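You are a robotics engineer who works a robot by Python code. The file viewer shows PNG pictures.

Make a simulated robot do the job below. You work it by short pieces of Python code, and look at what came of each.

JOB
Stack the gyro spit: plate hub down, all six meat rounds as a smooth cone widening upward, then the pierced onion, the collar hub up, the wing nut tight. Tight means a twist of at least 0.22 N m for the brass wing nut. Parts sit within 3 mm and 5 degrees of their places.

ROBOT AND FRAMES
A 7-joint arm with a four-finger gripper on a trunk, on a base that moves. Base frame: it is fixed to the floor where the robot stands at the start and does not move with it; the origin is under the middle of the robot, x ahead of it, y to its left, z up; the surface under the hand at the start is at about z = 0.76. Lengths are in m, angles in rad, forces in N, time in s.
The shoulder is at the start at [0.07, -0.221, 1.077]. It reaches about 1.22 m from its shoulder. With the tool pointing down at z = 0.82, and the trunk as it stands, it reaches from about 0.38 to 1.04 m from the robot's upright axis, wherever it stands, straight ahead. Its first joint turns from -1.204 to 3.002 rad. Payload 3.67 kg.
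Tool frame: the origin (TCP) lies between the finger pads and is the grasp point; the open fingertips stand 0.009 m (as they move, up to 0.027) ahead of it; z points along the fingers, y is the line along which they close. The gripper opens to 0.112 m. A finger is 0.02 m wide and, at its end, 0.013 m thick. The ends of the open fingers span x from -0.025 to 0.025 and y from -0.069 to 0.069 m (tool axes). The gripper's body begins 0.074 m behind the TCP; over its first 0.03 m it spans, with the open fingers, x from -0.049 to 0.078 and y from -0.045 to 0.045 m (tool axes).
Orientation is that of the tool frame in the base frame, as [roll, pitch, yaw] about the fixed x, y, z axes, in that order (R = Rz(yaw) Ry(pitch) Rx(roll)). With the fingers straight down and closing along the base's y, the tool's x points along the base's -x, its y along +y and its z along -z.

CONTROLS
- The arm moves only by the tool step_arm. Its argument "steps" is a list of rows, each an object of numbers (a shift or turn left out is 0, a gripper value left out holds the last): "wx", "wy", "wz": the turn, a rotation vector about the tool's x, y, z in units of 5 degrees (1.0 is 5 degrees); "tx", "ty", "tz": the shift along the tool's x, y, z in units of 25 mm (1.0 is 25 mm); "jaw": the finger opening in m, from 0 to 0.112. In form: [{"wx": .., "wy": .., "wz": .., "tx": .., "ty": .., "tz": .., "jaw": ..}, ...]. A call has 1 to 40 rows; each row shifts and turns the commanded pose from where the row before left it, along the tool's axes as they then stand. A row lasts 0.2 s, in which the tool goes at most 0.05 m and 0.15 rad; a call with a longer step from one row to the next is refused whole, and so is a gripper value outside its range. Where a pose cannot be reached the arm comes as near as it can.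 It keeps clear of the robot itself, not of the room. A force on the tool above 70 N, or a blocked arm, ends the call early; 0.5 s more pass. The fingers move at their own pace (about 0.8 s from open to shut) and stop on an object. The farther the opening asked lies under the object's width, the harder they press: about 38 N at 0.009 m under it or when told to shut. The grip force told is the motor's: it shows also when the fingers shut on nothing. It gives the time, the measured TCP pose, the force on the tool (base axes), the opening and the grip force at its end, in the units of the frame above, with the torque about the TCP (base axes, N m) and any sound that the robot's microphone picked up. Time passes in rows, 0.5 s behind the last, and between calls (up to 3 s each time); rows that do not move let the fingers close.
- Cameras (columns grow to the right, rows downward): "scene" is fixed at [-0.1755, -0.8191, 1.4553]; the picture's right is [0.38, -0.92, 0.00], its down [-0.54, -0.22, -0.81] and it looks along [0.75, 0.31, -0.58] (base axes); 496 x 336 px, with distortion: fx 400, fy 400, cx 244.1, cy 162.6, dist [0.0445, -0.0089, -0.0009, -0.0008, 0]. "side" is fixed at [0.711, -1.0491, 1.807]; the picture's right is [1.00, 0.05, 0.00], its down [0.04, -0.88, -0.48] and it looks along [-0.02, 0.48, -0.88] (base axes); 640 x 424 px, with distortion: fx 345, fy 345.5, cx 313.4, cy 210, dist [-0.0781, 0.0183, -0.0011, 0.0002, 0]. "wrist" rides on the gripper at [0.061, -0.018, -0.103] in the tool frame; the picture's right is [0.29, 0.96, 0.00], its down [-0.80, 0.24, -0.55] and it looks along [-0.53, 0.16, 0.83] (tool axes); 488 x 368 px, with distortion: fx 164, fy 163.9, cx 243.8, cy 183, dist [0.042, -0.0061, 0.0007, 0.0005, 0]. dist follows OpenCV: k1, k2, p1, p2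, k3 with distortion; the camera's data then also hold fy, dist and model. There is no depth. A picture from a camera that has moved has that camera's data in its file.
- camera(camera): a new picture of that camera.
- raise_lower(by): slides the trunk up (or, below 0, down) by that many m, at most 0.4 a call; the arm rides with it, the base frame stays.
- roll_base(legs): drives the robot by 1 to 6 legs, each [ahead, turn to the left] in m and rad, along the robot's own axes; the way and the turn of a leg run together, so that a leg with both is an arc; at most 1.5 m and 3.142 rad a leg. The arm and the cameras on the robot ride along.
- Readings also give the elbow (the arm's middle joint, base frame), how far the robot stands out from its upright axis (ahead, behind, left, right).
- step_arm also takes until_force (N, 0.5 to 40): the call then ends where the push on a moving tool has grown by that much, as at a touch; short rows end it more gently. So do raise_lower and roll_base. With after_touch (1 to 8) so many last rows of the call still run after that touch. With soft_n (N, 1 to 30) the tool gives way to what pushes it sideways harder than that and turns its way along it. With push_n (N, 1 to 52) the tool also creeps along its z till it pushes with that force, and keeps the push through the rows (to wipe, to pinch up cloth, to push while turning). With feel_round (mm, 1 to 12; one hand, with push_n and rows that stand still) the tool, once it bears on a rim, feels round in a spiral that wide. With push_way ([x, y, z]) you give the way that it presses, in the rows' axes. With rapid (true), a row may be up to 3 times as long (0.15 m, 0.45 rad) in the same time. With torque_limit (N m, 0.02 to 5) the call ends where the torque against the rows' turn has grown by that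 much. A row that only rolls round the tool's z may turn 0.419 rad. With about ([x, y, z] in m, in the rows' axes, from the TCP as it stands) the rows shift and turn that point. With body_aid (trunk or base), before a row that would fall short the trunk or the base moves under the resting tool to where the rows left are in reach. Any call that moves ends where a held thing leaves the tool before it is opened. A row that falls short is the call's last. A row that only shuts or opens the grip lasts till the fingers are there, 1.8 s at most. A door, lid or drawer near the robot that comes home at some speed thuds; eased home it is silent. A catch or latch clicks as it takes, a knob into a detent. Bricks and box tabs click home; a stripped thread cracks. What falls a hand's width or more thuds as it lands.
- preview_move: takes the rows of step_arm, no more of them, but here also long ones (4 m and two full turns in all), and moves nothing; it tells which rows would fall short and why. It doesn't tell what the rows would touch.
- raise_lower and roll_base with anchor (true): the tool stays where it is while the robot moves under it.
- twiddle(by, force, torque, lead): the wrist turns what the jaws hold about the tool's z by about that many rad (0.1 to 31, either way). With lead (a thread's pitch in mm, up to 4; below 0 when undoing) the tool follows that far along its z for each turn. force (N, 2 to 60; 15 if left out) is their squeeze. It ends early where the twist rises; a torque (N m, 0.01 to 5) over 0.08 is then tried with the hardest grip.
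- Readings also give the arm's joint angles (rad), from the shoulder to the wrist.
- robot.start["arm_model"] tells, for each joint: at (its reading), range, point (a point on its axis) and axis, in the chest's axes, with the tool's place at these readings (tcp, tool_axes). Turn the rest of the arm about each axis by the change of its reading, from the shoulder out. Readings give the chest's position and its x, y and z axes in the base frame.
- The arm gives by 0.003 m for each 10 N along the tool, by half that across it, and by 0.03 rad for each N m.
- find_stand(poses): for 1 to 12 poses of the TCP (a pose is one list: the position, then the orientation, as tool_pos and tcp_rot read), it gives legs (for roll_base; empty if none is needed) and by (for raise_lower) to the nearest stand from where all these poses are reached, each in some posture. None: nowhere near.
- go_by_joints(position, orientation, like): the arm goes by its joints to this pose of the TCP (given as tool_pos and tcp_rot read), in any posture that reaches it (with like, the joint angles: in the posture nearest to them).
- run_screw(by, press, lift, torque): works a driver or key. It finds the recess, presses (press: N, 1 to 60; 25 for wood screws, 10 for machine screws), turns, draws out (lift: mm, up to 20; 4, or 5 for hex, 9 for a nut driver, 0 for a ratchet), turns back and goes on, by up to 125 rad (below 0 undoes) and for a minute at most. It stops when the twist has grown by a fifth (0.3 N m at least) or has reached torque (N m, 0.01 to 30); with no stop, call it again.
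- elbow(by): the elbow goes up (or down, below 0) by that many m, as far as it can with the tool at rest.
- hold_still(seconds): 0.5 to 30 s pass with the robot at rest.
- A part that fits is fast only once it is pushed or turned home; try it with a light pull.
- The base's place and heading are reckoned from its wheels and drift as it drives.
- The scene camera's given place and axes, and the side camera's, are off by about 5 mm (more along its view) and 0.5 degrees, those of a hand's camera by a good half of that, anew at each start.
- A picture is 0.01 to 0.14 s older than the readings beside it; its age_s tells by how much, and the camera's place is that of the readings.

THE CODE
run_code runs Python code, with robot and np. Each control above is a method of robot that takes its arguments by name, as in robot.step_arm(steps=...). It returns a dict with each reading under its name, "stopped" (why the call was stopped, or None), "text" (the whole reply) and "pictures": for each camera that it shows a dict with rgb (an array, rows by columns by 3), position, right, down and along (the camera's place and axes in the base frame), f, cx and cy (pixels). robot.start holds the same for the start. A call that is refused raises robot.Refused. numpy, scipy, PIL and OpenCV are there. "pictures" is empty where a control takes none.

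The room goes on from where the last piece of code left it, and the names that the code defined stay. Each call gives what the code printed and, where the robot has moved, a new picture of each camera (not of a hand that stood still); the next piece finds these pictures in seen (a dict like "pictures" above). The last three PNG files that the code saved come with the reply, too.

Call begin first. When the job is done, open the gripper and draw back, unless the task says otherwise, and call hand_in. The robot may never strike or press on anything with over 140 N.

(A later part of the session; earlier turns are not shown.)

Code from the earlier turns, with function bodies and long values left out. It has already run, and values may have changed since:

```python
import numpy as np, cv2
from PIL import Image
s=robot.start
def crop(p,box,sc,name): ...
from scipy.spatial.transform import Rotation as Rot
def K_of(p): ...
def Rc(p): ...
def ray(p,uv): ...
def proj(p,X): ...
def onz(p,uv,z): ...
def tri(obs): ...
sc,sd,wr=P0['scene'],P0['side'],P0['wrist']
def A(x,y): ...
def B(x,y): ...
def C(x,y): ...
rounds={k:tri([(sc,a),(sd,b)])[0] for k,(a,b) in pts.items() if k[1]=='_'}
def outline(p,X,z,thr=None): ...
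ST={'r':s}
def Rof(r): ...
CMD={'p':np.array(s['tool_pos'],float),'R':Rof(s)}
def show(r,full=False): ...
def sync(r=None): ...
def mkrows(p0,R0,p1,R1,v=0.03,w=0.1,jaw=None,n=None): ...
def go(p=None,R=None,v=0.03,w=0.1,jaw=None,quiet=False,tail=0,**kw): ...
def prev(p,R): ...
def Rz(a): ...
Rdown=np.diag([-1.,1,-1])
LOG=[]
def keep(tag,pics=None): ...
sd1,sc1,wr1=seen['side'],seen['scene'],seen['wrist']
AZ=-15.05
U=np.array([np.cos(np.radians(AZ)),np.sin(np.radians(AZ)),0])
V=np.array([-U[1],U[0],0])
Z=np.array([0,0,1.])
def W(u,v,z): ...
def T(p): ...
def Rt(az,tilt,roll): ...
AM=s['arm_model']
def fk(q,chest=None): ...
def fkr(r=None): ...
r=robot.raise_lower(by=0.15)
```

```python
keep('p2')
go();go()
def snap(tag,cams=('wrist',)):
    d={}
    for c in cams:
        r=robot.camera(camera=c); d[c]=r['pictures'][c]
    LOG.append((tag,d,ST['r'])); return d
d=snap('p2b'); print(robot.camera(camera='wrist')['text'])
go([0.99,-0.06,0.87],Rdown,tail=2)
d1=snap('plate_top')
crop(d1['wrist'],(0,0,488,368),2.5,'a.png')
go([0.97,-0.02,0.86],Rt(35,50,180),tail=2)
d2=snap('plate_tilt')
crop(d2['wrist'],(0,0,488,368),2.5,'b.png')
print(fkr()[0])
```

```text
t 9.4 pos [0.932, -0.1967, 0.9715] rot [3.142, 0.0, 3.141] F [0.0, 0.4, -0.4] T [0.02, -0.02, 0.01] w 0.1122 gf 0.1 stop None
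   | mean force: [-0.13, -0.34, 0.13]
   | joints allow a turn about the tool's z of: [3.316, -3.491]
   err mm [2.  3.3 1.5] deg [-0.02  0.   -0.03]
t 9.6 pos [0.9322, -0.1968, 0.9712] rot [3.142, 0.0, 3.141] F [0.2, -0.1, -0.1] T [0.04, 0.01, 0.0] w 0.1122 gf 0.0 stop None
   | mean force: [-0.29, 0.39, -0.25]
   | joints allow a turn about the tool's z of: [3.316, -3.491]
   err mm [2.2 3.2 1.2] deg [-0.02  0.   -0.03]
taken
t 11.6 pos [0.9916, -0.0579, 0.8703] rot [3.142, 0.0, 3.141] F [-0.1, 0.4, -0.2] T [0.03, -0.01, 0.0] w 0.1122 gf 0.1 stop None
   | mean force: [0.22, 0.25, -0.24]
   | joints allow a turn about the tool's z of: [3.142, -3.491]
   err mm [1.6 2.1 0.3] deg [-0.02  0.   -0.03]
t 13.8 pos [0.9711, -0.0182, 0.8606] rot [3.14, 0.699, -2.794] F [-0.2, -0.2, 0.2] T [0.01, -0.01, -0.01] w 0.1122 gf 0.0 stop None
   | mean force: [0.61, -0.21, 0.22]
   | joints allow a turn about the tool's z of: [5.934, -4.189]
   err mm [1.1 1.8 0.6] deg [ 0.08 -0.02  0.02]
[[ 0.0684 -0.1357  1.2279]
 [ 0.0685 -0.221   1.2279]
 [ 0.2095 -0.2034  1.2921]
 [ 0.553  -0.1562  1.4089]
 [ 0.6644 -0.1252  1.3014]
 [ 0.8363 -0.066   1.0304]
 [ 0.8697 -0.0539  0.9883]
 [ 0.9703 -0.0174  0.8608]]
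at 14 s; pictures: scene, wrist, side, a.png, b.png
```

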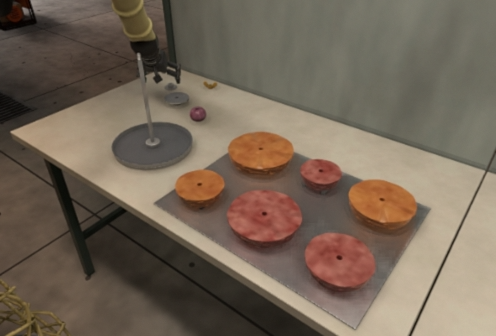

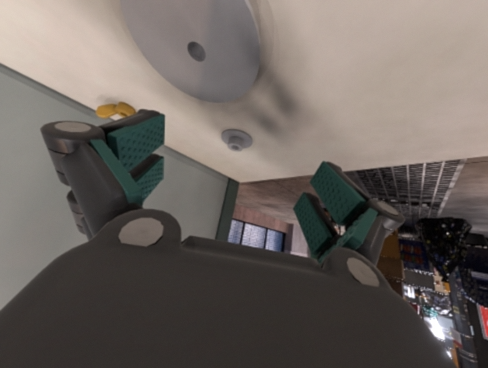

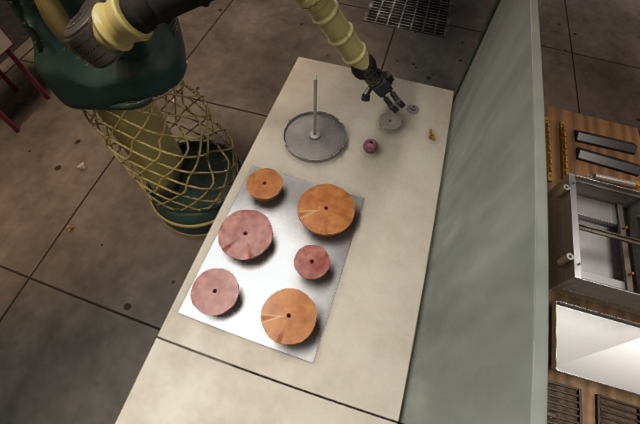

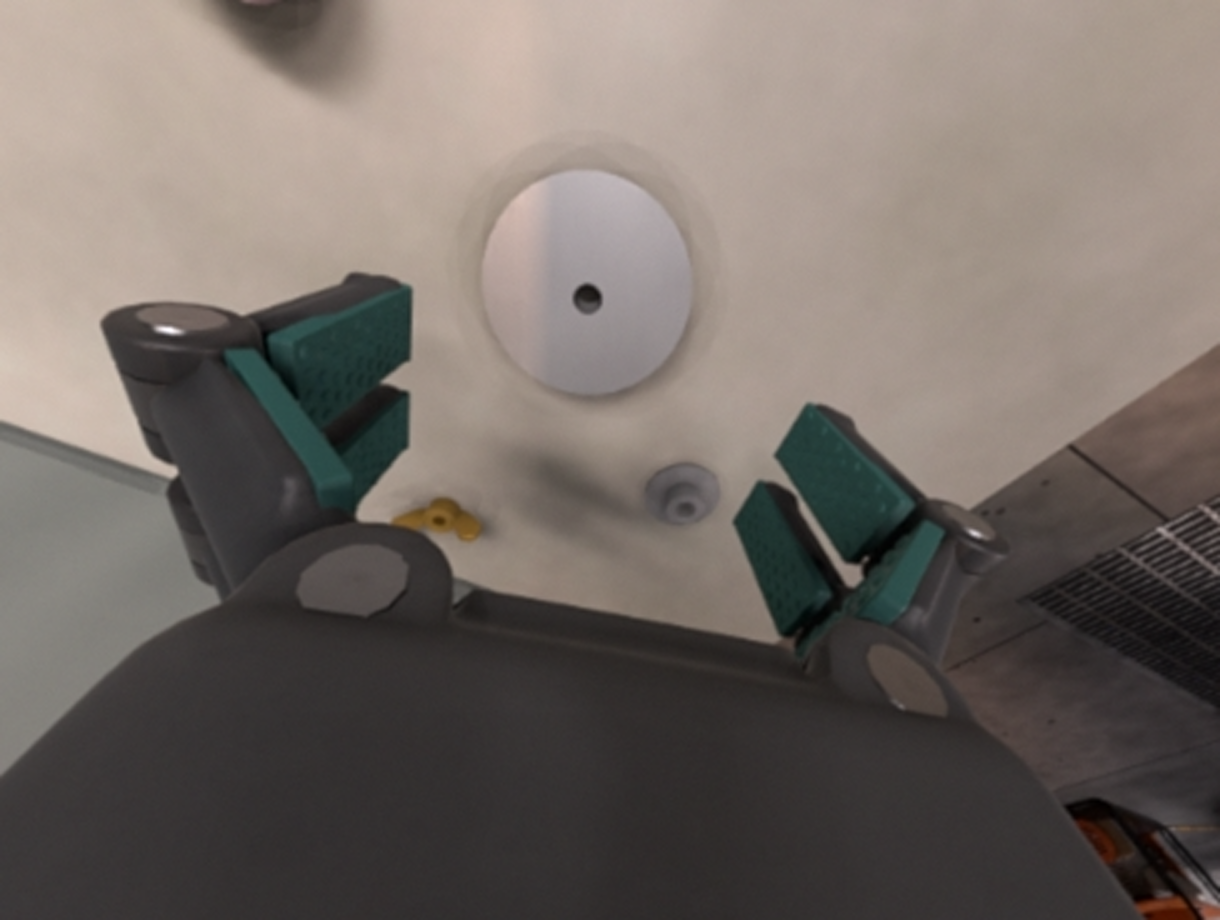

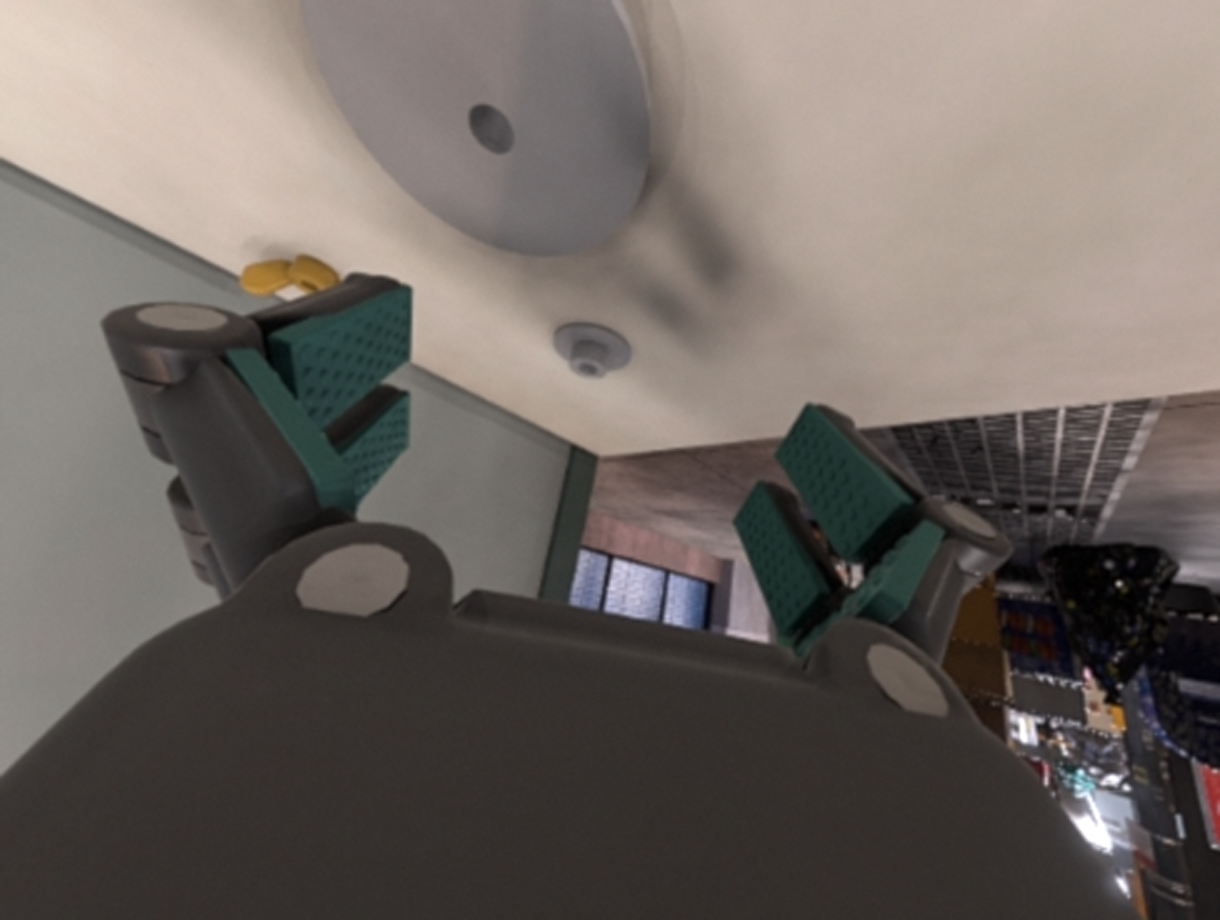

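```python
go([0.975,-0.075,0.88],Rdown)
cal=[]
for yaw,z in [(0,0.86),(60,0.88),(120,0.86),(170,0.90),(-60,0.88),(-120,0.86),(-170,0.90)]:
    R=Rz(yaw)@Rdown
    if yaw==-60: go(None,Rz(60)@Rdown,w=0.14,quiet=True)
    p=np.array([0.967,-0.075,z])-R[:,0]*0.015
    r=go(p,R,w=0.14,tail=2,quiet=True)
    print(yaw,r['tool_pos'],r['joint angles'],r['stopped'])
    d=snap('cal%d'%yaw);cal.append((d['wrist'],r))
im=np.vstack([np.hstack([c[0]['rgb'] for c in cal[:3]]),np.hstack([c[0]['rgb'] for c in cal[3:6]])])
Image.fromarray(im).save('a.png')
go(None,Rz(-60)@Rdown,w=0.14,quiet=True)
go([0.975,-0.075,0.92],Rdown)
```

```text
t 15.8 pos [0.9743, -0.0738, 0.8804] rot [3.137, 0.0, -3.137] F [-0.6, -0.4, -0.4] T [0.02, -0.01, 0.0] w 0.1122 gf 0.0 stop None
   | joints allow a turn about the tool's z of: [3.142, -3.491]
   err mm [-0.7  1.2  0.4] deg [0.26 0.   0.26]
0 [0.9832, -0.0744, 0.8601] [1.836, -0.105, 0.152, 0.883, -0.143, -0.956, 0.218] None
60 [0.9758, -0.0611, 0.8801] [1.854, -0.03, 0.349, 0.925, -0.394, -0.983, -0.691] None
120 [0.9602, -0.0603, 0.862] [1.822, 0.047, 0.503, 0.977, -0.618, -0.977, -1.621] None
170 [0.953, -0.0723, 0.8999] [1.85, 0.14, 0.651, 1.047, -0.791, -1.04, -2.417] None
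-60 [0.977, -0.0864, 0.8814] [1.885, -0.197, -0.077, 0.937, 0.166, -0.955, 1.117] None
-120 [0.9619, -0.0862, 0.8598] [1.883, -0.271, -0.206, 0.998, 0.356, -0.92, 2.072] None
-170 [0.9533, -0.0759, 0.9013] [1.936, -0.346, -0.305, 1.054, 0.51, -0.953, 2.866] None
t 40.7 pos [0.9768, -0.0734, 0.9195] rot [-3.141, -0.001, -3.138] F [0.1, -0.1, -0.2] T [0.0, 0.02, 0.01] w 0.1122 gf 0.1 stop None
   | joints allow a turn about the tool's z of: [3.142, -3.491]
   err mm [ 1.8  1.6 -0.5] deg [-0.03  0.06  0.21]
at 41 s; pictures: scene, wrist, side, a.png
```

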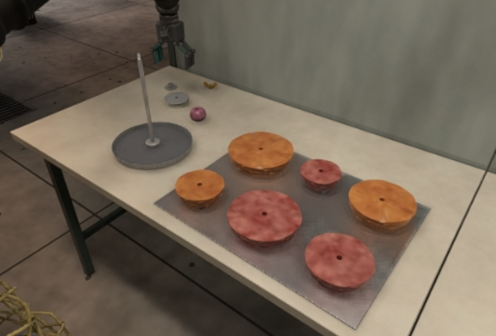

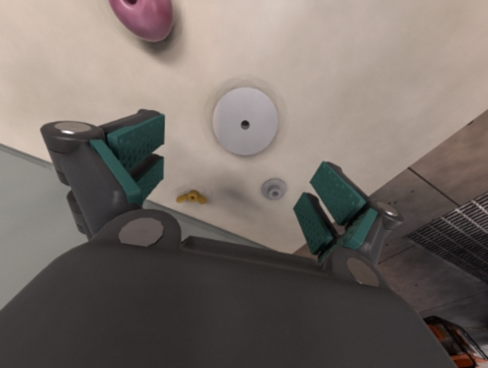

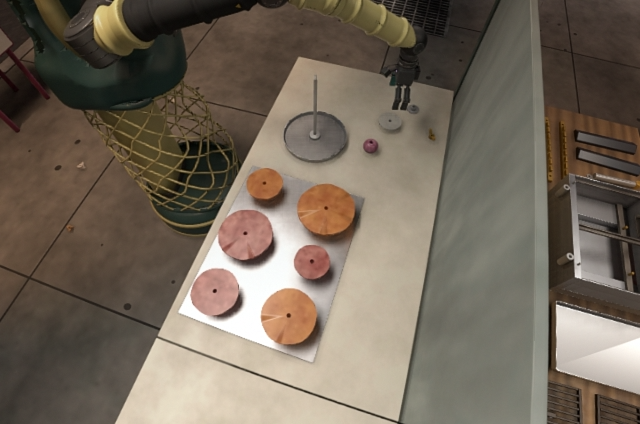

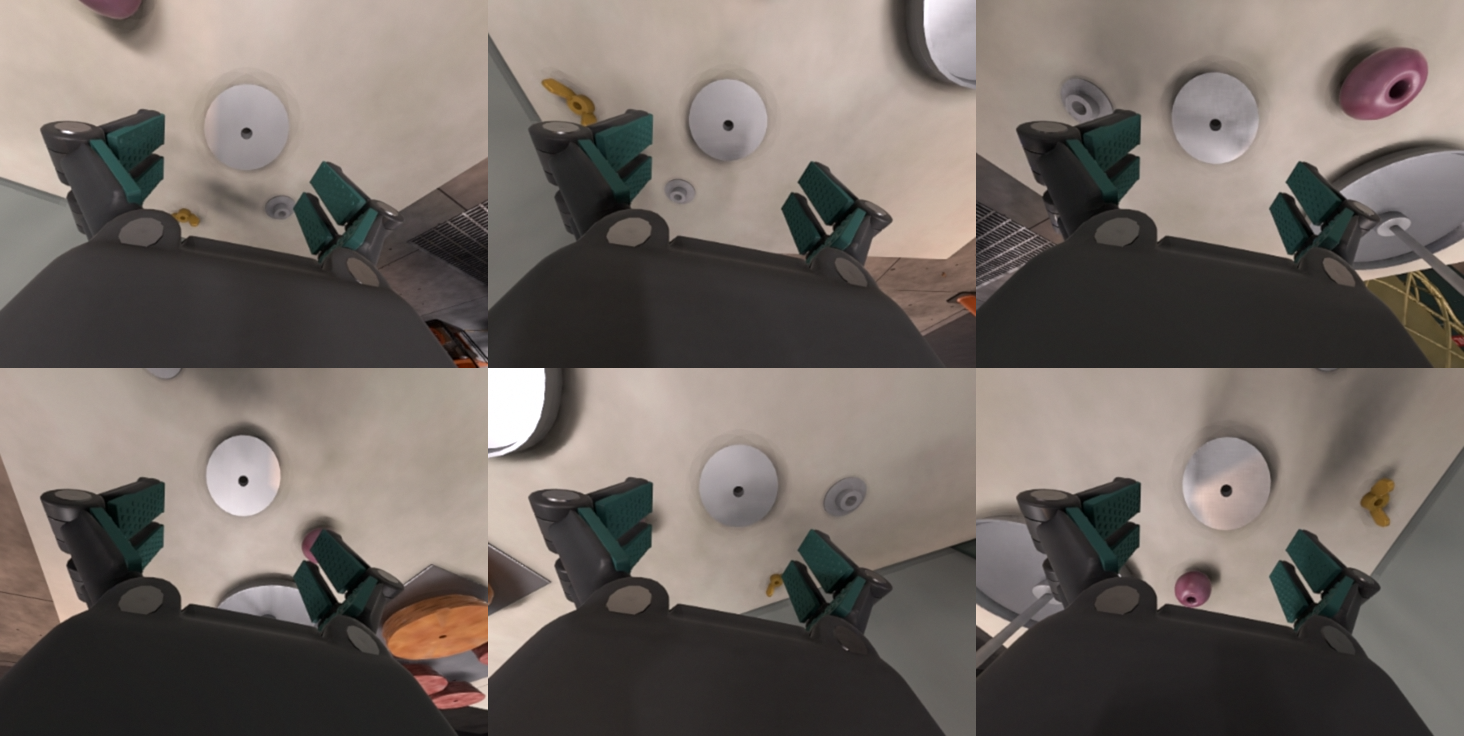

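```python
from scipy.optimize import least_squares
from scipy.ndimage import gaussian_filter1d,map_coordinates
WC=np.zeros(6)
def adj(p,c):
    R=Rc(p);q=dict(p);q['position']=np.array(p['position'])+R.T@c[:3]
    R2=Rot.from_rotvec(c[3:]).as_matrix()@R;q['right'],q['down'],q['along']=R2;return q
def circ(X,r,n=72,a0=0,a1=2*np.pi):
    a=np.linspace(a0,a1,n,endpoint=False);return np.c_[X[0]+r*np.cos(a),X[1]+r*np.sin(a),np.full(n,X[2])]
def edges(p,X,r,search,feat,n=72,sign=0,minstr=0):
    """edge points near a projected level circle; feat maps rgb->scalar image; sign>0: rising outward"""
    F=feat(p['rgb'].astype(float)); uv=proj(p,circ(X,r,n)); tg=np.roll(uv,-1,0)-np.roll(uv,1,0)
    nr=np.c_[tg[:,1],-tg[:,0]];nr/=np.linalg.norm(nr,axis=1)[:,None]
    c=proj(p,X)[0]; nr*=np.sign(((uv-c)*nr).sum(1))[:,None]
    ts=np.arange(-search,search+.01,0.1);out=[]
    H,Wd=F.shape
    for a,b in zip(uv,nr):
        q=a+ts[:,None]*b
        if q.min()<1 or q[:,0].max()>Wd-2 or q[:,1].max()>H-2: continue
        g=gaussian_filter1d(map_coordinates(F,[q[:,1],q[:,0]],order=1),6,order=1,mode='nearest')*10
        g=np.abs(g) if sign==0 else g*sign
        i=np.argmax(g)
        if 2<i<len(ts)-3 and g[i]>minstr: out.append(q[i])
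    return np.array(out).reshape(-1,2)
def rays(p,uv):
    n=cv2.undistortPointsIter(np.array(uv,float).reshape(-1,1,2),K_of(p),np.array(p['dist'],float),None,None,(3,50,1e-9))[:,0]
    d=np.c_[n,np.ones(len(n))]@Rc(p);return d
def onzs(p,uv,z):
    d=rays(p,uv);o=np.array(p['position']);return o+d*((z-o[2])/d[:,2])[:,None]
def cres(p,uv,X,r):
    P=onzs(p,uv,X[2]);dv=P[:,:2]-X[:2];rr=np.linalg.norm(dv,axis=1)
    Q=np.c_[X[:2]+dv/rr[:,None]*r,P[:,2]]
    tq=np.c_[-dv[:,1],dv[:,0],0*rr]/rr[:,None]*1e-4
    a=proj(p,Q);t=proj(p,Q+tq)-a;t/=np.linalg.norm(t,axis=1)[:,None]
    e=uv-a;return e[:,0]*t[:,1]-e[:,1]*t[:,0]
gray=lambda im:im.mean(2)
blue=lambda im:(im[...,2]-im[...,1]*0.5-im[...,0]*0.5)/(im.mean(2)+10)*255
views=[c[0] for c in cal]+[d1['wrist'],d2['wrist'],seen['wrist'],d['wrist']][:3]+[l[1]['wrist'] for l in LOG if l[0]=='p2b']
hole0=[(246,133),(240,125),(239,125),(243,113),(250,123),(250,122)]
X,e=tri([(v,h) for v,h in zip(views,hole0)]);print(X,e)
x=np.r_[X,0.046,0.006,np.zeros(6)]
for it,se in enumerate([5,3,2]):
    E=[(edges(adj(v,x[5:]),x[:3],x[3],se,blue,sign=-1,minstr=1),edges(adj(v,x[5:]),x[:3],x[4],min(se,3),gray,n=24,sign=1,minstr=6)) for v in views]
    def f(x):
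        o=[]
        for v,(e1,e2) in zip(views,E):
            va=adj(v,x[5:])
            if len(e1):o.append(cres(va,e1,x[:3],x[3]))
            if len(e2):o.append(cres(va,e2,x[:3],x[4]))
        return np.concatenate(o+[x[5:8]/0.003*0.5,x[8:]/0.005*0.5])
    sol=least_squares(f,x,loss='soft_l1',f_scale=0.3,x_scale=1e-3);x=sol.x
    print(x[:5],x[5:8]*1000,np.degrees(x[8:]),np.median(np.abs(sol.fun)))
for v,(e1,e2) in zip(views,E):
    va=adj(v,x[5:])
    s2=least_squares(lambda y:np.r_[cres(va,e1,np.r_[y,x[2]],x[3])],x[:2],loss='soft_l1',f_scale=0.3,x_scale=1e-3)
    print(len(e1),len(e2),((s2.x-x[:2])*1000).round(2))
```

```text
[ 0.9751 -0.0708  0.773 ] [0.003, 0.0035, 0.0033, 0.0034, 0.0036, 0.0029]
[ 0.9748 -0.0707  0.7741  0.0468  0.0062] [ 4.2704 -3.8005  3.2084] [0.7598 0.2486 0.3775] 0.3143908862295929
[ 0.9748 -0.0708  0.7771  0.0465  0.0062] [ 4.5006 -2.7524  2.2969] [0.7652 0.3123 0.1699] 0.33043721794092273
[ 0.9748 -0.0709  0.7787  0.0463  0.0062] [ 4.1069 -1.8307  2.0824] [ 0.6612  0.2822 -0.0918] 0.30585491175418966
72 24 [0.04 0.26]
72 24 [ 0.72 -0.07]
72 24 [ 0.42 -0.21]
72 24 [-0.5   0.41]
72 24 [-0.25 -0.2 ]
72 24 [ 0.13 -0.49]
72 24 [0.18 0.09]
72 24 [-0.44  1.07]
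47 9 [-0.1  -0.36]
72 24 [-0.93  0.8 ]
66 24 [ 0.12 -0.3 ]
at 41 s; pictures: none, as the robot has not moved
```

```python
for it,se in enumerate([4,3,3,2,2]):
    E=[(edges(adj(v,x[5:]),x[:3],x[3],se,blue,sign=-1,minstr=1),edges(adj(v,x[5:]),x[:3],x[4],min(se,3),gray,n=24,sign=1,minstr=6)) for v in views]
    sol=least_squares(f,x,loss='soft_l1',f_scale=0.3,x_scale=1e-3);x=sol.x
    print(x[:5],x[5:8]*1000,np.degrees(x[8:]),np.median(np.abs(sol.fun)))
def ov(p,center,half,sc,curves=(),dots=()):
    x0,y0=int(center[0]-half),int(center[1]-half)
    im=cv2.copyMakeBorder(p['rgb'],400,400,400,400,cv2.BORDER_CONSTANT)[y0+400:y0+400+2*half,x0+400:x0+400+2*half]
    im=cv2.resize(im,None,fx=sc,fy=sc,interpolation=cv2.INTER_CUBIC)
    tf=lambda uv:((np.array(uv)-[x0,y0]+.5)*sc-.5)
    for c in curves: cv2.polylines(im,[(tf(c)*16).astype(np.int32)],False,(0,255,0),1,cv2.LINE_AA,4)
    for dd in dots:
        for q in tf(np.atleast_2d(dd)): cv2.circle(im,(int(round(q[0])),int(round(q[1]))),1,(255,0,0),-1)
    return im
ims=[]
for i in [0,2,5,8,9,10]:
    va=adj(views[i],x[5:]);ims.append(ov(va,proj(va,x[:3])[0],60,4,[proj(va,circ(x[:3],x[3])),proj(va,circ(x[:3],x[4]))],E[i]))
Image.fromarray(np.vstack([np.hstack(ims[:3]),np.hstack(ims[3:])])).save('a.png')
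for v,r in cal: print(Rof(r).T@(v['position']-np.array(r['tool_pos'])),v['age_s'])
```

```text
[ 0.9748 -0.071   0.7801  0.046   0.0061] [ 4.0817 -1.4219  2.0661] [ 0.6537  0.3072 -0.2194] 0.33383025281295053
[ 0.9748 -0.071   0.7802  0.046   0.0062] [ 4.1179 -1.2478  1.8572] [ 0.6363  0.3136 -0.2097] 0.31454036407959335
[ 0.9748 -0.071   0.7802  0.046   0.0062] [ 4.1071 -1.2918  1.9036] [ 0.6429  0.3116 -0.2133] 0.3045376315314513
[ 0.9748 -0.071   0.7802  0.046   0.0062] [ 4.1261 -1.2634  1.8211] [ 0.6397  0.3138 -0.203 ] 0.304042414872477
[ 0.9748 -0.071   0.7802  0.0461  0.0062] [ 4.1073 -1.2503  1.8134] [ 0.6359  0.3103 -0.2066] 0.3024280225596919
[ 0.0612 -0.0181 -0.1027] 0.036
[ 0.0605 -0.0182 -0.1013] 0.028
[ 0.0623 -0.0195 -0.1006] 0.039
[ 0.0616 -0.02   -0.1025] 0.048
[ 0.06   -0.0195 -0.1023] 0.044
[ 0.0598 -0.0184 -0.103 ] 0.038
[ 0.062  -0.0178 -0.1025] 0.031
at 41 s; pictures: a.png
```

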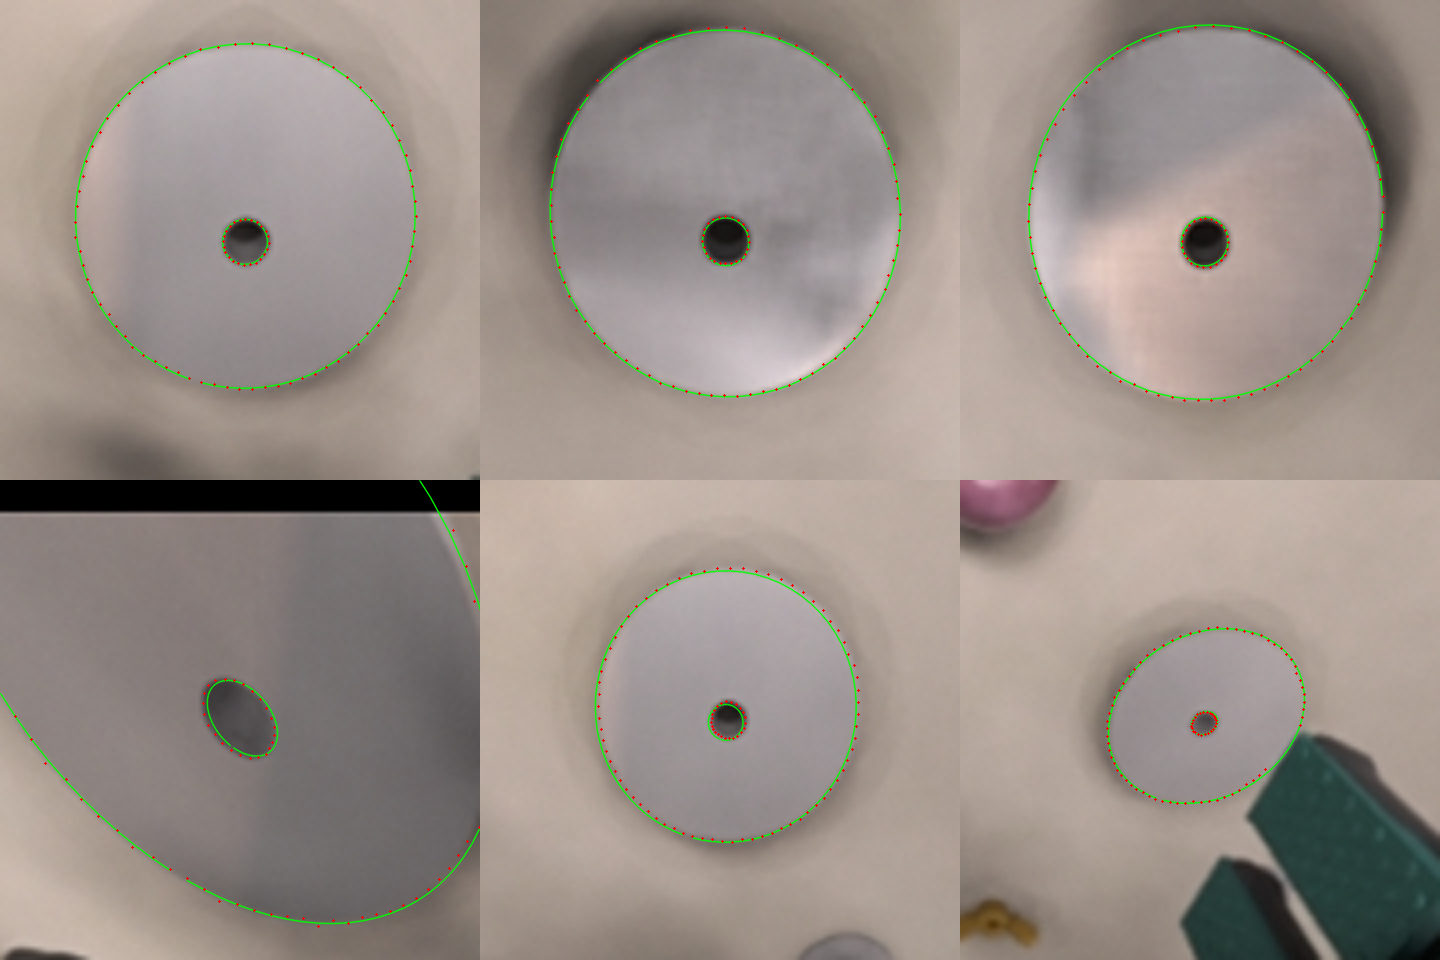

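```python
WC=x[5:].copy();PL=x[:3].copy()
r=robot.hold_still(seconds=0.5);ST['r']=r;show(r)
v=snap('t')['wrist'];print(Rof(r).T@(v['position']-np.array(r['tool_pos'])),Rc(v)@Rof(r))
r=robot.hold_still(seconds=0.5);ST['r']=r;show(r)
v=snap('t')['wrist'];print(Rof(r).T@(v['position']-np.array(r['tool_pos'])))
SP=np.array([0.68,-0.16,1.062])
lo,hi=np.array(AM['range']).T
def ikstep(q,p,R,ch,n=30):
    q=np.array(q,float)
    for i in range(n):
        P,Rn=fk(q,ch);e=np.r_[p-P[-1],Rot.from_matrix(R@Rn.T).as_rotvec()*0.3]
        if np.linalg.norm(e)<1e-4:break
        J=np.zeros((6,7))
        for j in range(7):
            dq=q.copy();dq[j]+=1e-5;P2,R2=fk(dq,ch);J[:,j]=np.r_[P2[-1]-P[-1],Rot.from_matrix(R2@Rn.T).as_rotvec()*0.3]/1e-5
        q=np.clip(q+J.T@np.linalg.solve(J@J.T+1e-4*np.eye(6),e),lo,hi)
    return q,np.linalg.norm(e)
def segd(a,b,c,d):
    t=np.linspace(0,1,25)[:,None];A_=a+t*(b-a);B_=c+t*(d-c)
    return np.linalg.norm(A_[:,None]-B_[None],axis=2).min()
def armclear(P):
    b=np.r_[SP[:2],0.76]
    return min(segd(P[1],P[3],b,SP),segd(P[3],P[4],b,SP),segd(P[4],P[5],b,SP))
def sim(poses,r=None,dch=np.zeros(3)):
    r=r or ST['r'];q=np.array(r['joint angles']);ch=(np.array(r['chest position'])+dch,r['chest axes']);p0,R0=np.array(r['tool_pos'])+dch,Rof(r)
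    for p,R in poses:
        p=np.array(p,float);rv=Rot.from_matrix(R0.T@R).as_rotvec();n=int(max(np.linalg.norm(p-p0)/0.05,np.linalg.norm(rv)/0.2))+1;mc=9;me=0
        for i in range(1,n+1):
            q,e=ikstep(q,p0+(p-p0)*i/n,R0@Rot.from_rotvec(rv*i/n).as_matrix(),ch);P,_=fk(q,ch);mc=min(mc,armclear(P));me=max(me,e)
        print('p',p,'q',q.round(2),'elbow',P[3].round(2),'axis-to-spit',round(mc,3),'err',round(me,4));p0,R0=p,R
RP=Rt(-30,30,0)
sim([([0.9,0.03,1.0],Rt(-30,90,0)),([0.92,0.0,0.92],RP),(PL+[0,0,0.015],RP),(PL+[0,0,0.35],RP),(SP+[0,0,0.06],RP),(SP-[0,0,0.25],RP)])
```

```text
t 41.2 pos [0.9766, -0.0732, 0.9194] rot [-3.139, 0.001, -3.141] F [0.3, 0.2, -0.8] T [-0.01, -0.05, 0.0] w 0.1122 gf 0.1 stop None
   | mean force: [-0.19, -0.2, -0.12]
[ 0.0622 -0.0193 -0.1031] [[ 0.2897  0.9571 -0.0025]
 [-0.7971  0.2399 -0.5542]
 [-0.5298  0.1625  0.8324]]
t 41.7 pos [0.9766, -0.0731, 0.9195] rot [-3.139, 0.001, -3.141] F [-0.7, 0.3, -0.2] T [0.0, -0.05, 0.04] w 0.1122 gf 0.1 stop None
   | mean force: [0.67, 0.11, -0.18]
[ 0.0622 -0.0193 -0.1031]
p [0.9  0.03 1.  ] q [ 1.99  0.1   0.76  1.2  -0.83 -1.11 -1.61] elbow [ 0.56 -0.25  1.41] axis-to-spit 0.236 err 0.0
p [0.92 0.   0.92] q [ 2.02 -0.4   0.23  1.37 -1.52 -0.99 -0.73] elbow [ 0.51 -0.01  1.4 ] axis-to-spit 0.271 err 0.0002
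p [ 0.9748 -0.071   0.7952] q [ 1.76 -0.33  0.09  1.15 -1.61 -0.93 -0.71] elbow [ 0.56 -0.05  1.28] axis-to-spit 0.18 err 0.0
p [ 0.9748 -0.071   1.1302] q [ 2.27 -0.25  0.27  1.37 -1.42 -0.97 -1.05] elbow [ 0.48 -0.09  1.52] axis-to-spit 0.195 err 0.0
p [ 0.68  -0.16   1.122] q [ 2.69 -0.27  0.3   2.21 -1.67 -0.85 -0.46] elbow [ 0.32 -0.07  1.66] axis-to-spit 0.242 err 0.0
p [ 0.68  -0.16   0.812] q [ 2.03 -0.4   0.14  2.02 -1.96 -1.02  0.05] elbow [ 0.51 -0.01  1.4 ] axis-to-spit 0.192 err 0.0001
at 42 s; pictures: scene, wrist, side
```

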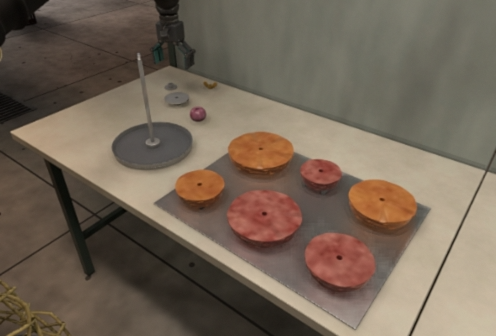

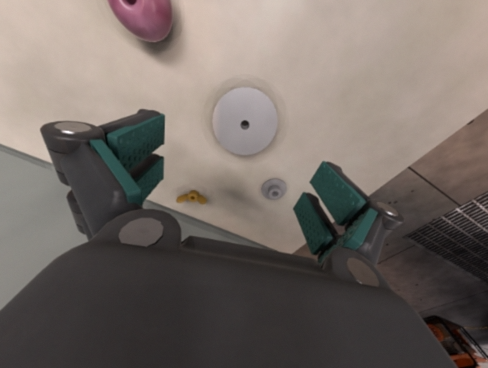

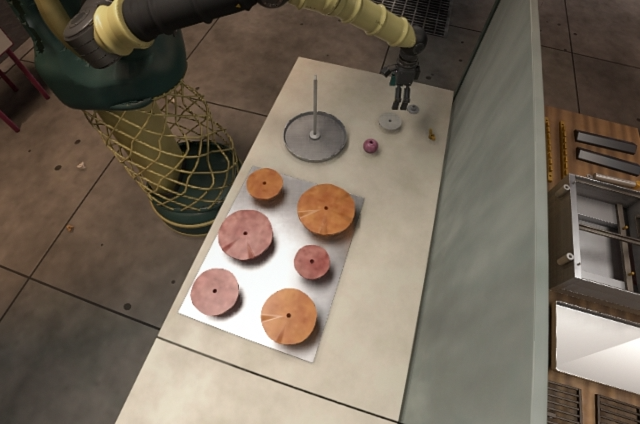

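```python
Rct=np.mean([Rc(v)@Rof(r) for v,r in cal],0);u_,_,vt_=np.linalg.svd(Rct);Rct=u_@vt_   # camera rows in tool axes
tct=np.array([0.061,-0.018,-0.103])
def toolfrom(v):
    R=Rc(v).T@Rct; return np.array(v['position'])-R@tct,R
for (yaw,z),(v,r) in zip([(0,0.86),(60,0.88),(120,0.86),(170,0.90),(-60,0.88),(-120,0.86),(-170,0.90)],cal):
    R=Rz(yaw)@Rdown;p=np.array([0.967,-0.075,z])-R[:,0]*0.015
    pc,Rcc=toolfrom(v)
    print(yaw,'read',((r['tool_pos']-p)*1000).round(1),'cam',((pc-p)*1000).round(1),'fk',((fkr(r)[0][-1]-p)*1000).round(1),np.degrees(Rot.from_matrix(Rcc@R.T).as_rotvec()).round(2),np.degrees(Rot.from_matrix(Rof(r)@R.T).as_rotvec()).round(2))
go([0.9,0.03,1.0],Rt(-30,90,0),w=0.14,quiet=True)
go([0.85,0.03,1.15],RP,quiet=True);print(fkr()[0][3],armclear(fkr()[0]))
go([0.66,-0.14,1.16],RP,tail=2);print(fkr()[0][3],armclear(fkr()[0]),ST['r']['joint angles'])
sv=[snap('spit0')['wrist']]
crop(sv[0],(0,0,488,368),2.5,'a.png')
```

```text
0 read [1.2 0.6 0.1] cam [ 1.2  0.3 -0.1] fk [-1.   1.8  0.7] [ 0.16 -0.14  0.25] [ 0.21 -0.06  0.38]
60 read [1.3 0.9 0.1] cam [ 2.   1.3 -1.6] fk [-1.3  2.2  0.3] [ 0.09 -0.11 -0.02] [ 0.06 -0.01  0.08]
120 read [0.7 1.7 2. ] cam [ 2.7  1.1 -0.5] fk [0.8 0.9 0.8] [-0.16 -0.13 -0.14] [-0.03 -0.06 -0.16]
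170 read [ 0.8  0.1 -0.1] cam [ 1.6  1.9 -0.5] fk [0.4 0.8 0.3] [-0.03 -0.05  0.03] [ 0.01 -0.12 -0.03]
-60 read [2.5 1.6 1.4] cam [1.8 0.2 0.6] fk [ 2.4 -0.   0.9] [ 0.14  0.21 -0.07] [ 0.07  0.21 -0.14]
-120 read [ 2.4  1.8 -0.2] cam [ 1.4  0.9 -0.2] fk [1.6 1.  1.4] [ 0.12  0.1  -0.2 ] [ 0.12  0.1  -0.18]
-170 read [1.1 1.7 1.3] cam [2.2 1.6 0.7] fk [ 1.5  1.1 -0.3] [ 0.22 -0.16  0.24] [ 0.23 -0.13  0.14]
[ 0.4362 -0.0784  1.57  ] 0.38320733639683696
t 50.6 pos [0.6636, -0.1381, 1.1597] rot [-3.141, -1.047, -0.785] F [-0.5, -0.5, 0.7] T [-0.01, 0.01, 0.02] w 0.1122 gf 0.1 stop None
   | mean force: [-0.46, -0.09, -0.32]
   | joints allow a turn about the tool's z of: [3.84, -2.443]
   err mm [ 3.6  1.9 -0.3] deg [ 0.02 -0.    0.1 ]
[ 0.3321 -0.1741  1.6756] 0.3031068180060048 [2.677, -0.056, 0.485, 2.229, -1.667, -1.108, -0.564]
at 51 s; pictures: scene, wrist, side, a.png
```

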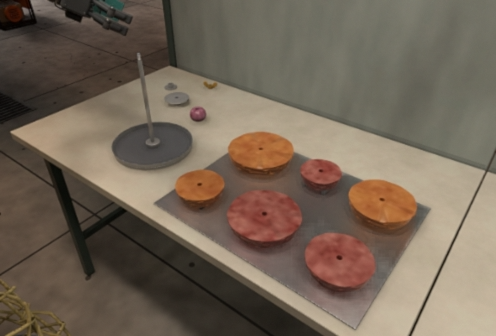

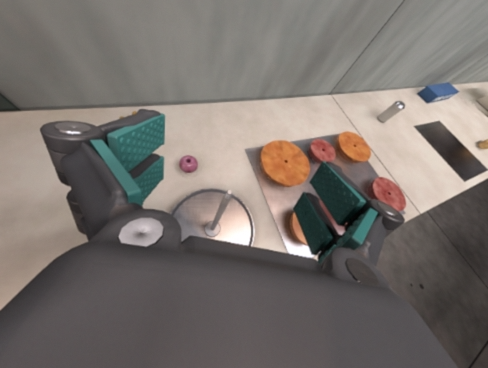

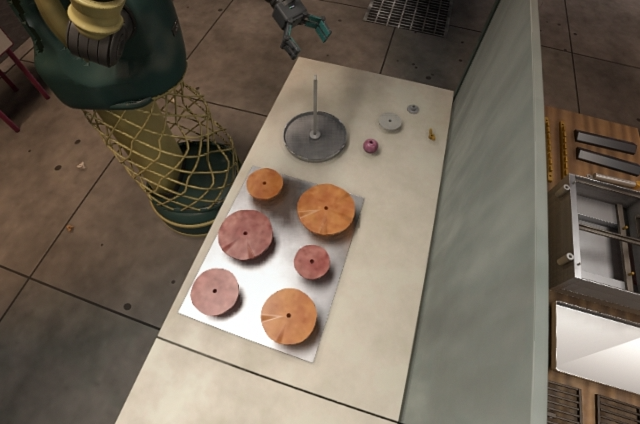

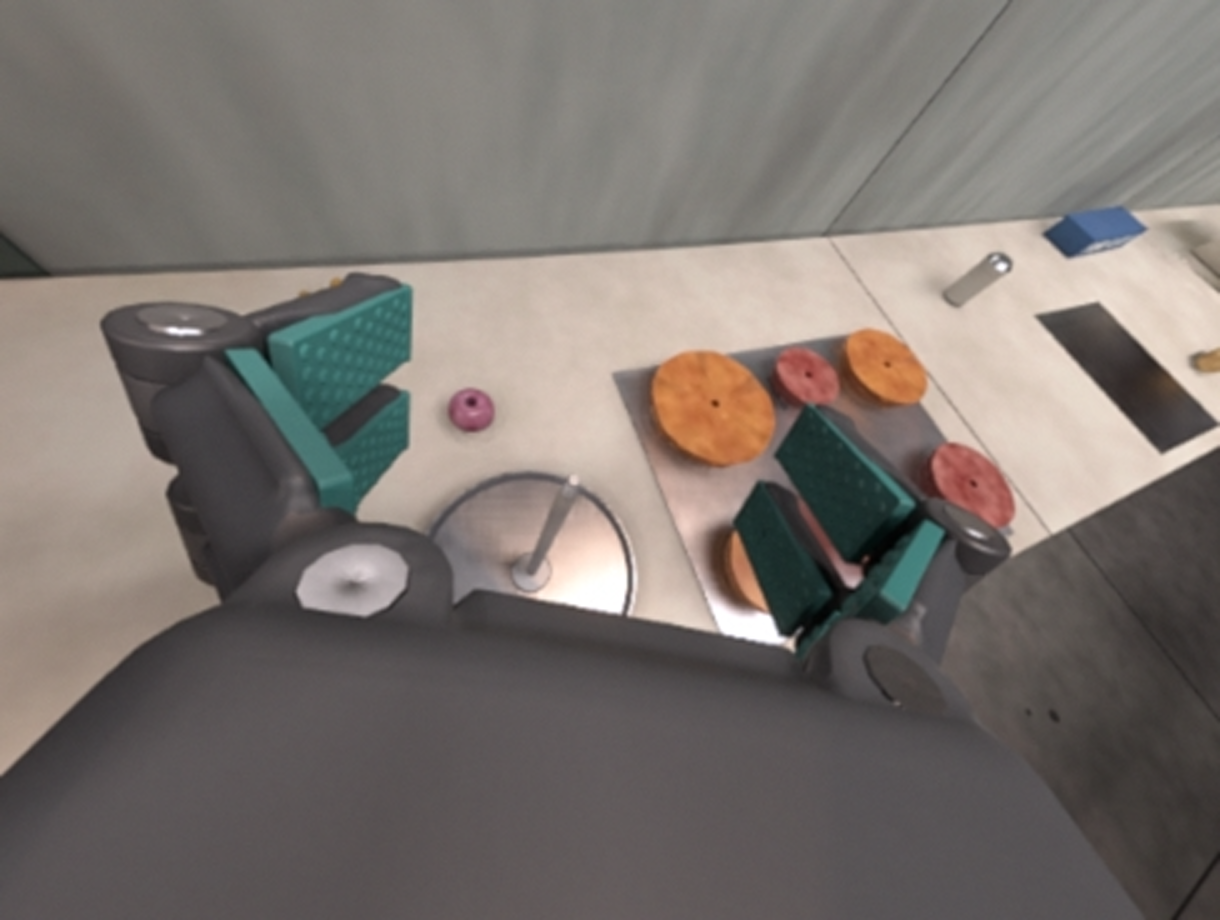

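```python
CMD['p']=CMD['p']+np.array([0.0018,0.0013,0.0002])
hP=np.array([np.cos(np.radians(-45.05)),np.sin(np.radians(-45.05)),0]);lP=np.cross(Z,hP)
sv=[];sp_=[]
for a,b,c in [(-0.02,0,0.04),(-0.05,0.04,0.03),(-0.05,-0.04,0.03),(-0.06,0,-0.03),(-0.015,0,-0.03)]:
    p=SP+hP*a+lP*b+Z*c
    r=go(p,RP,tail=2,quiet=True,v=0.02);v=snap('spit')['wrist'];sv.append(v);sp_.append(p)
    print(((r['tool_pos']-p)*1000).round(1),((toolfrom(v)[0]-p)*1000).round(1),r['force'])
ims=[ov(v,proj(adj(v,WC),SP-[0,0,0.015])[0],45,5,dots=[proj(adj(v,WC),SP)]) for v in sv]
ims.append(ims[0]*0)
Image.fromarray(np.vstack([np.hstack(ims[:3]),np.hstack(ims[3:])])).save('a.png')
crop(sv[-1],(0,0,488,368),2.5,'b.png')
```

```text
[-0.9 -0.1  0.9] [-0.7 -1.  -0.3] [-0.1, 0.5, -0.4]
[-2.  -2.9 -1.3] [-1.6 -2.2 -1. ] [0.0, -0.2, 0.6]
[-1.6 -1.1 -1.2] [-2.8  0.  -0.6] [-0.1, 0.1, 0.4]
[-1.9 -1.3 -0.2] [-0.1 -2.3 -1.7] [0.0, -0.5, 0.3]
[1.3 0.1 0.1] [ 0.   0.8 -0.9] [-0.4, 0.1, 0.4]
at 57 s; pictures: scene, wrist, side, a.png, b.png
```

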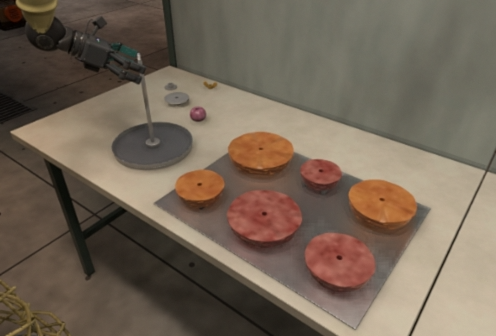

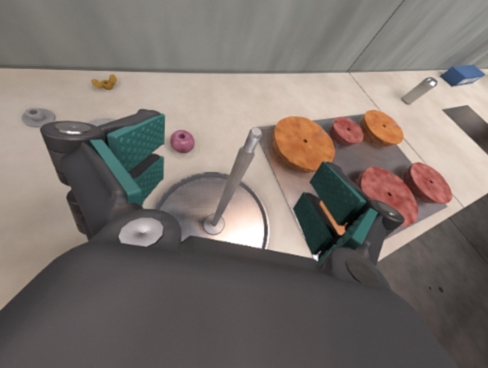

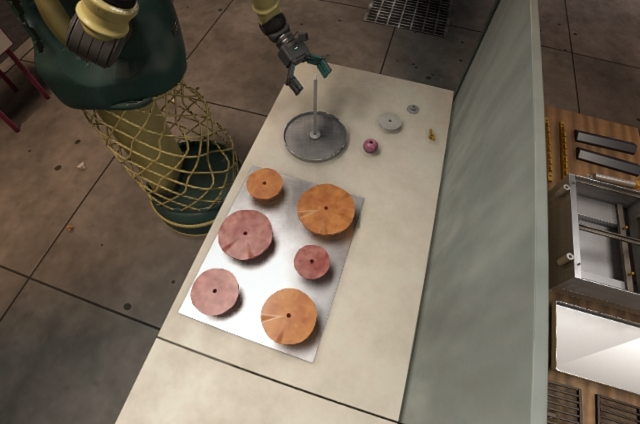

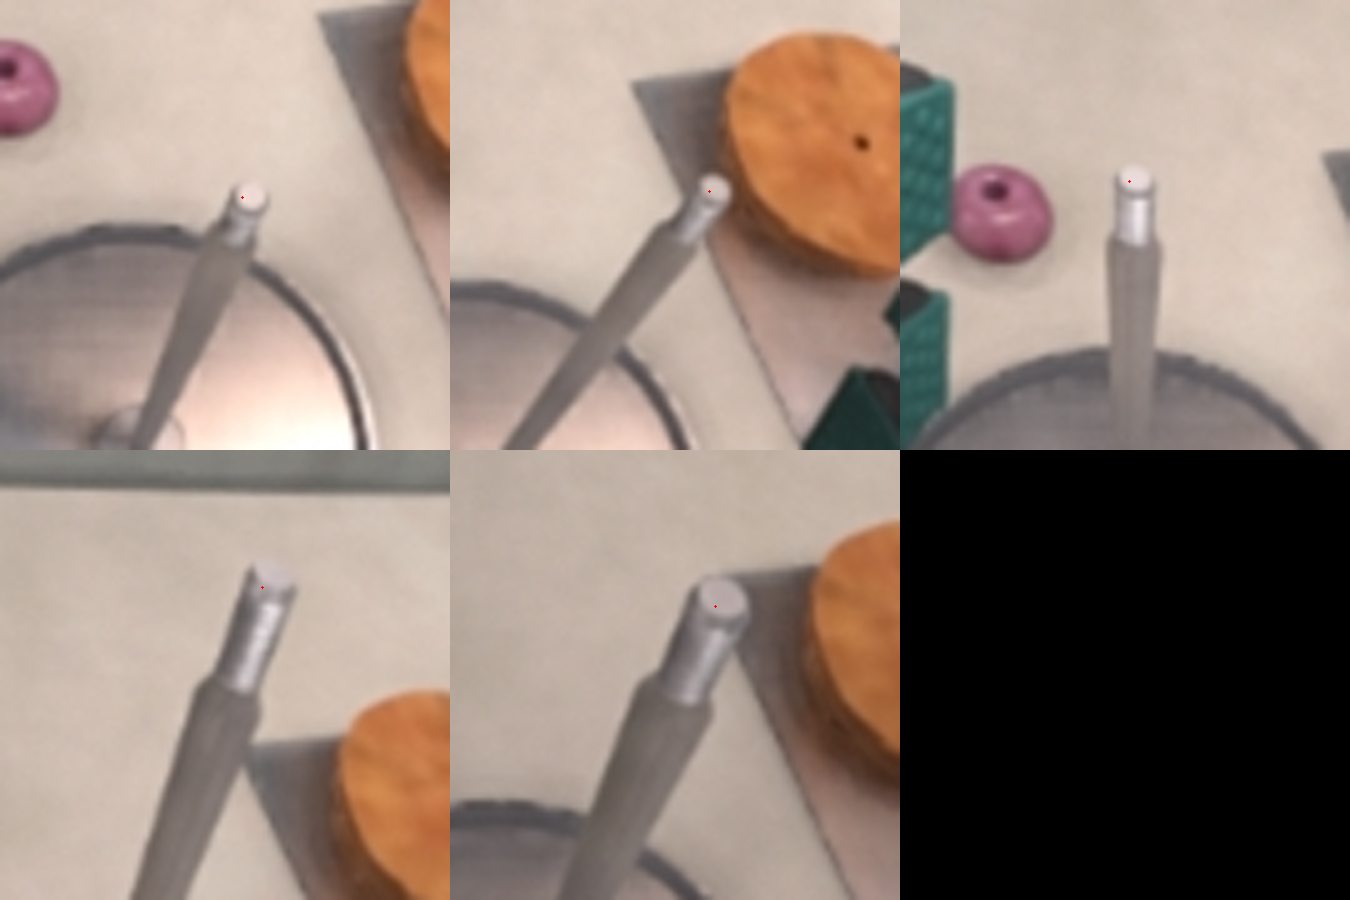

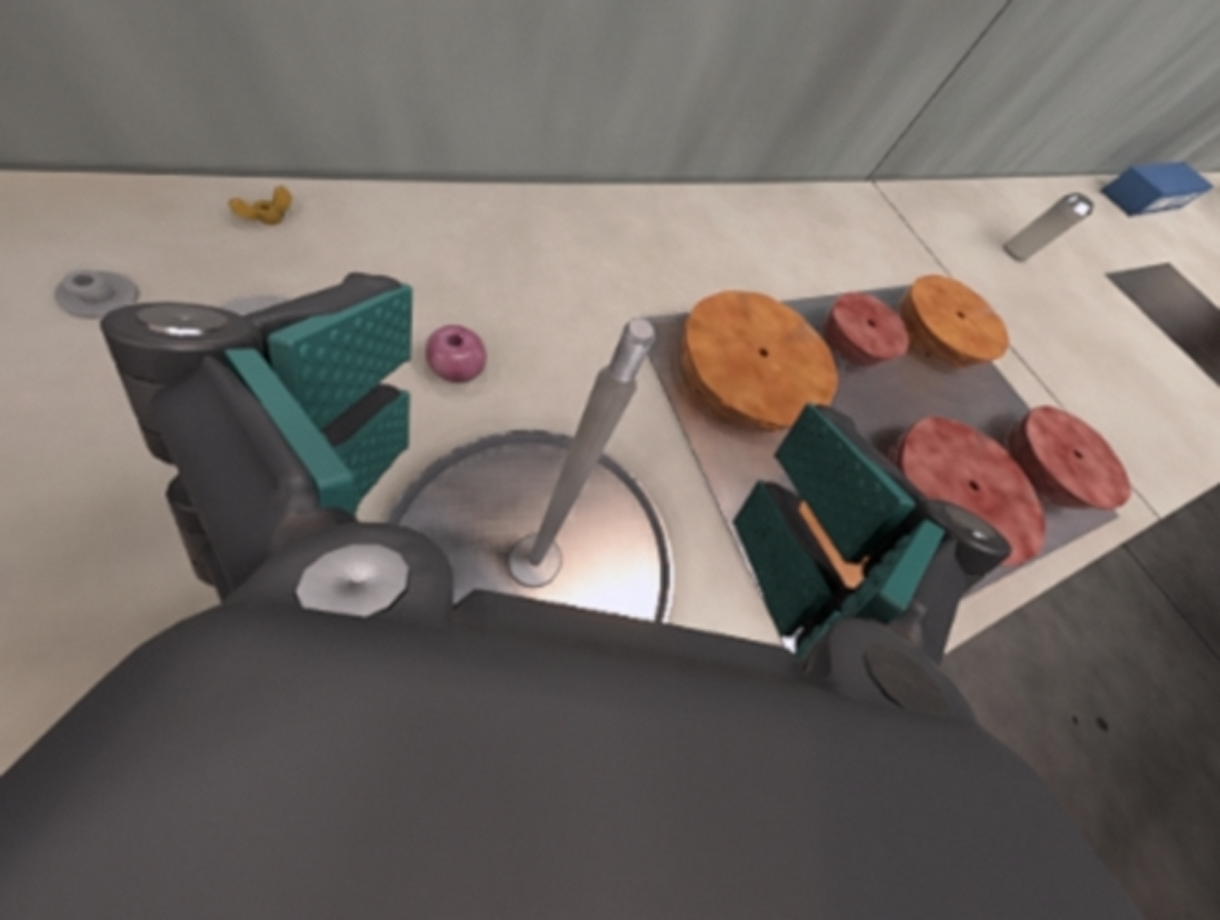

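```python
def unov(v,center,half,sc,xy):
    x0,y0=int(center[0]-half),int(center[1]-half);return (np.array(xy,float)+.5)/sc-.5+[x0,y0]
sva=[adj(v,WC) for v in sv]
cs=[proj(v,SP-[0,0,0.015])[0] for v in sva]
tipc=[(250,197),(713-450,188),(1134-900,179),(272,576-450),(722-450,600-450)]
shc=[(237,232),(690-450,229),(1134-900,236),(240,681-450),(686-450,688-450)]
tip,e=tri([(v,unov(v,c,45,5,xy)) for v,c,xy in zip(sva,cs,tipc)]);print(tip,e)
sh,e=tri([(v,unov(v,c,45,5,xy)) for v,c,xy in zip(sva,cs,shc)]);print(sh,e)
print('stud d',55/5/164*np.dot(tip-sva[4]['position'],sva[4]['along']),'rod d',74/5/164*np.dot(sh-[0,0,0.005]-sva[4]['position'],sva[4]['along']))
allv=sva+[adj(wr,WC),adj(wr1,WC),adj(cal[2][0],WC)]
ims=[ov(v,proj(v,np.r_[tip[:2],0.785])[0],25,6,curves=[proj(v,circ(np.r_[tip[:2],0.785],0.02))],dots=[proj(v,np.r_[tip[:2],0.785])]) for v in allv]
Image.fromarray(np.vstack([np.hstack(ims[:4]),np.hstack(ims[4:])])).save('a.png')
```

```text
[ 0.6793 -0.1605  1.0634] [0.0007, 0.0006, 0.0003, 0.0004, 0.0003]
[ 0.6782 -0.1603  1.0475] [0.0004, 0.0007, 0.0007, 0.0002, 0.0007]
stud d 0.006554712178819955 rod d 0.01045845771995921
at 57 s; pictures: a.png
```

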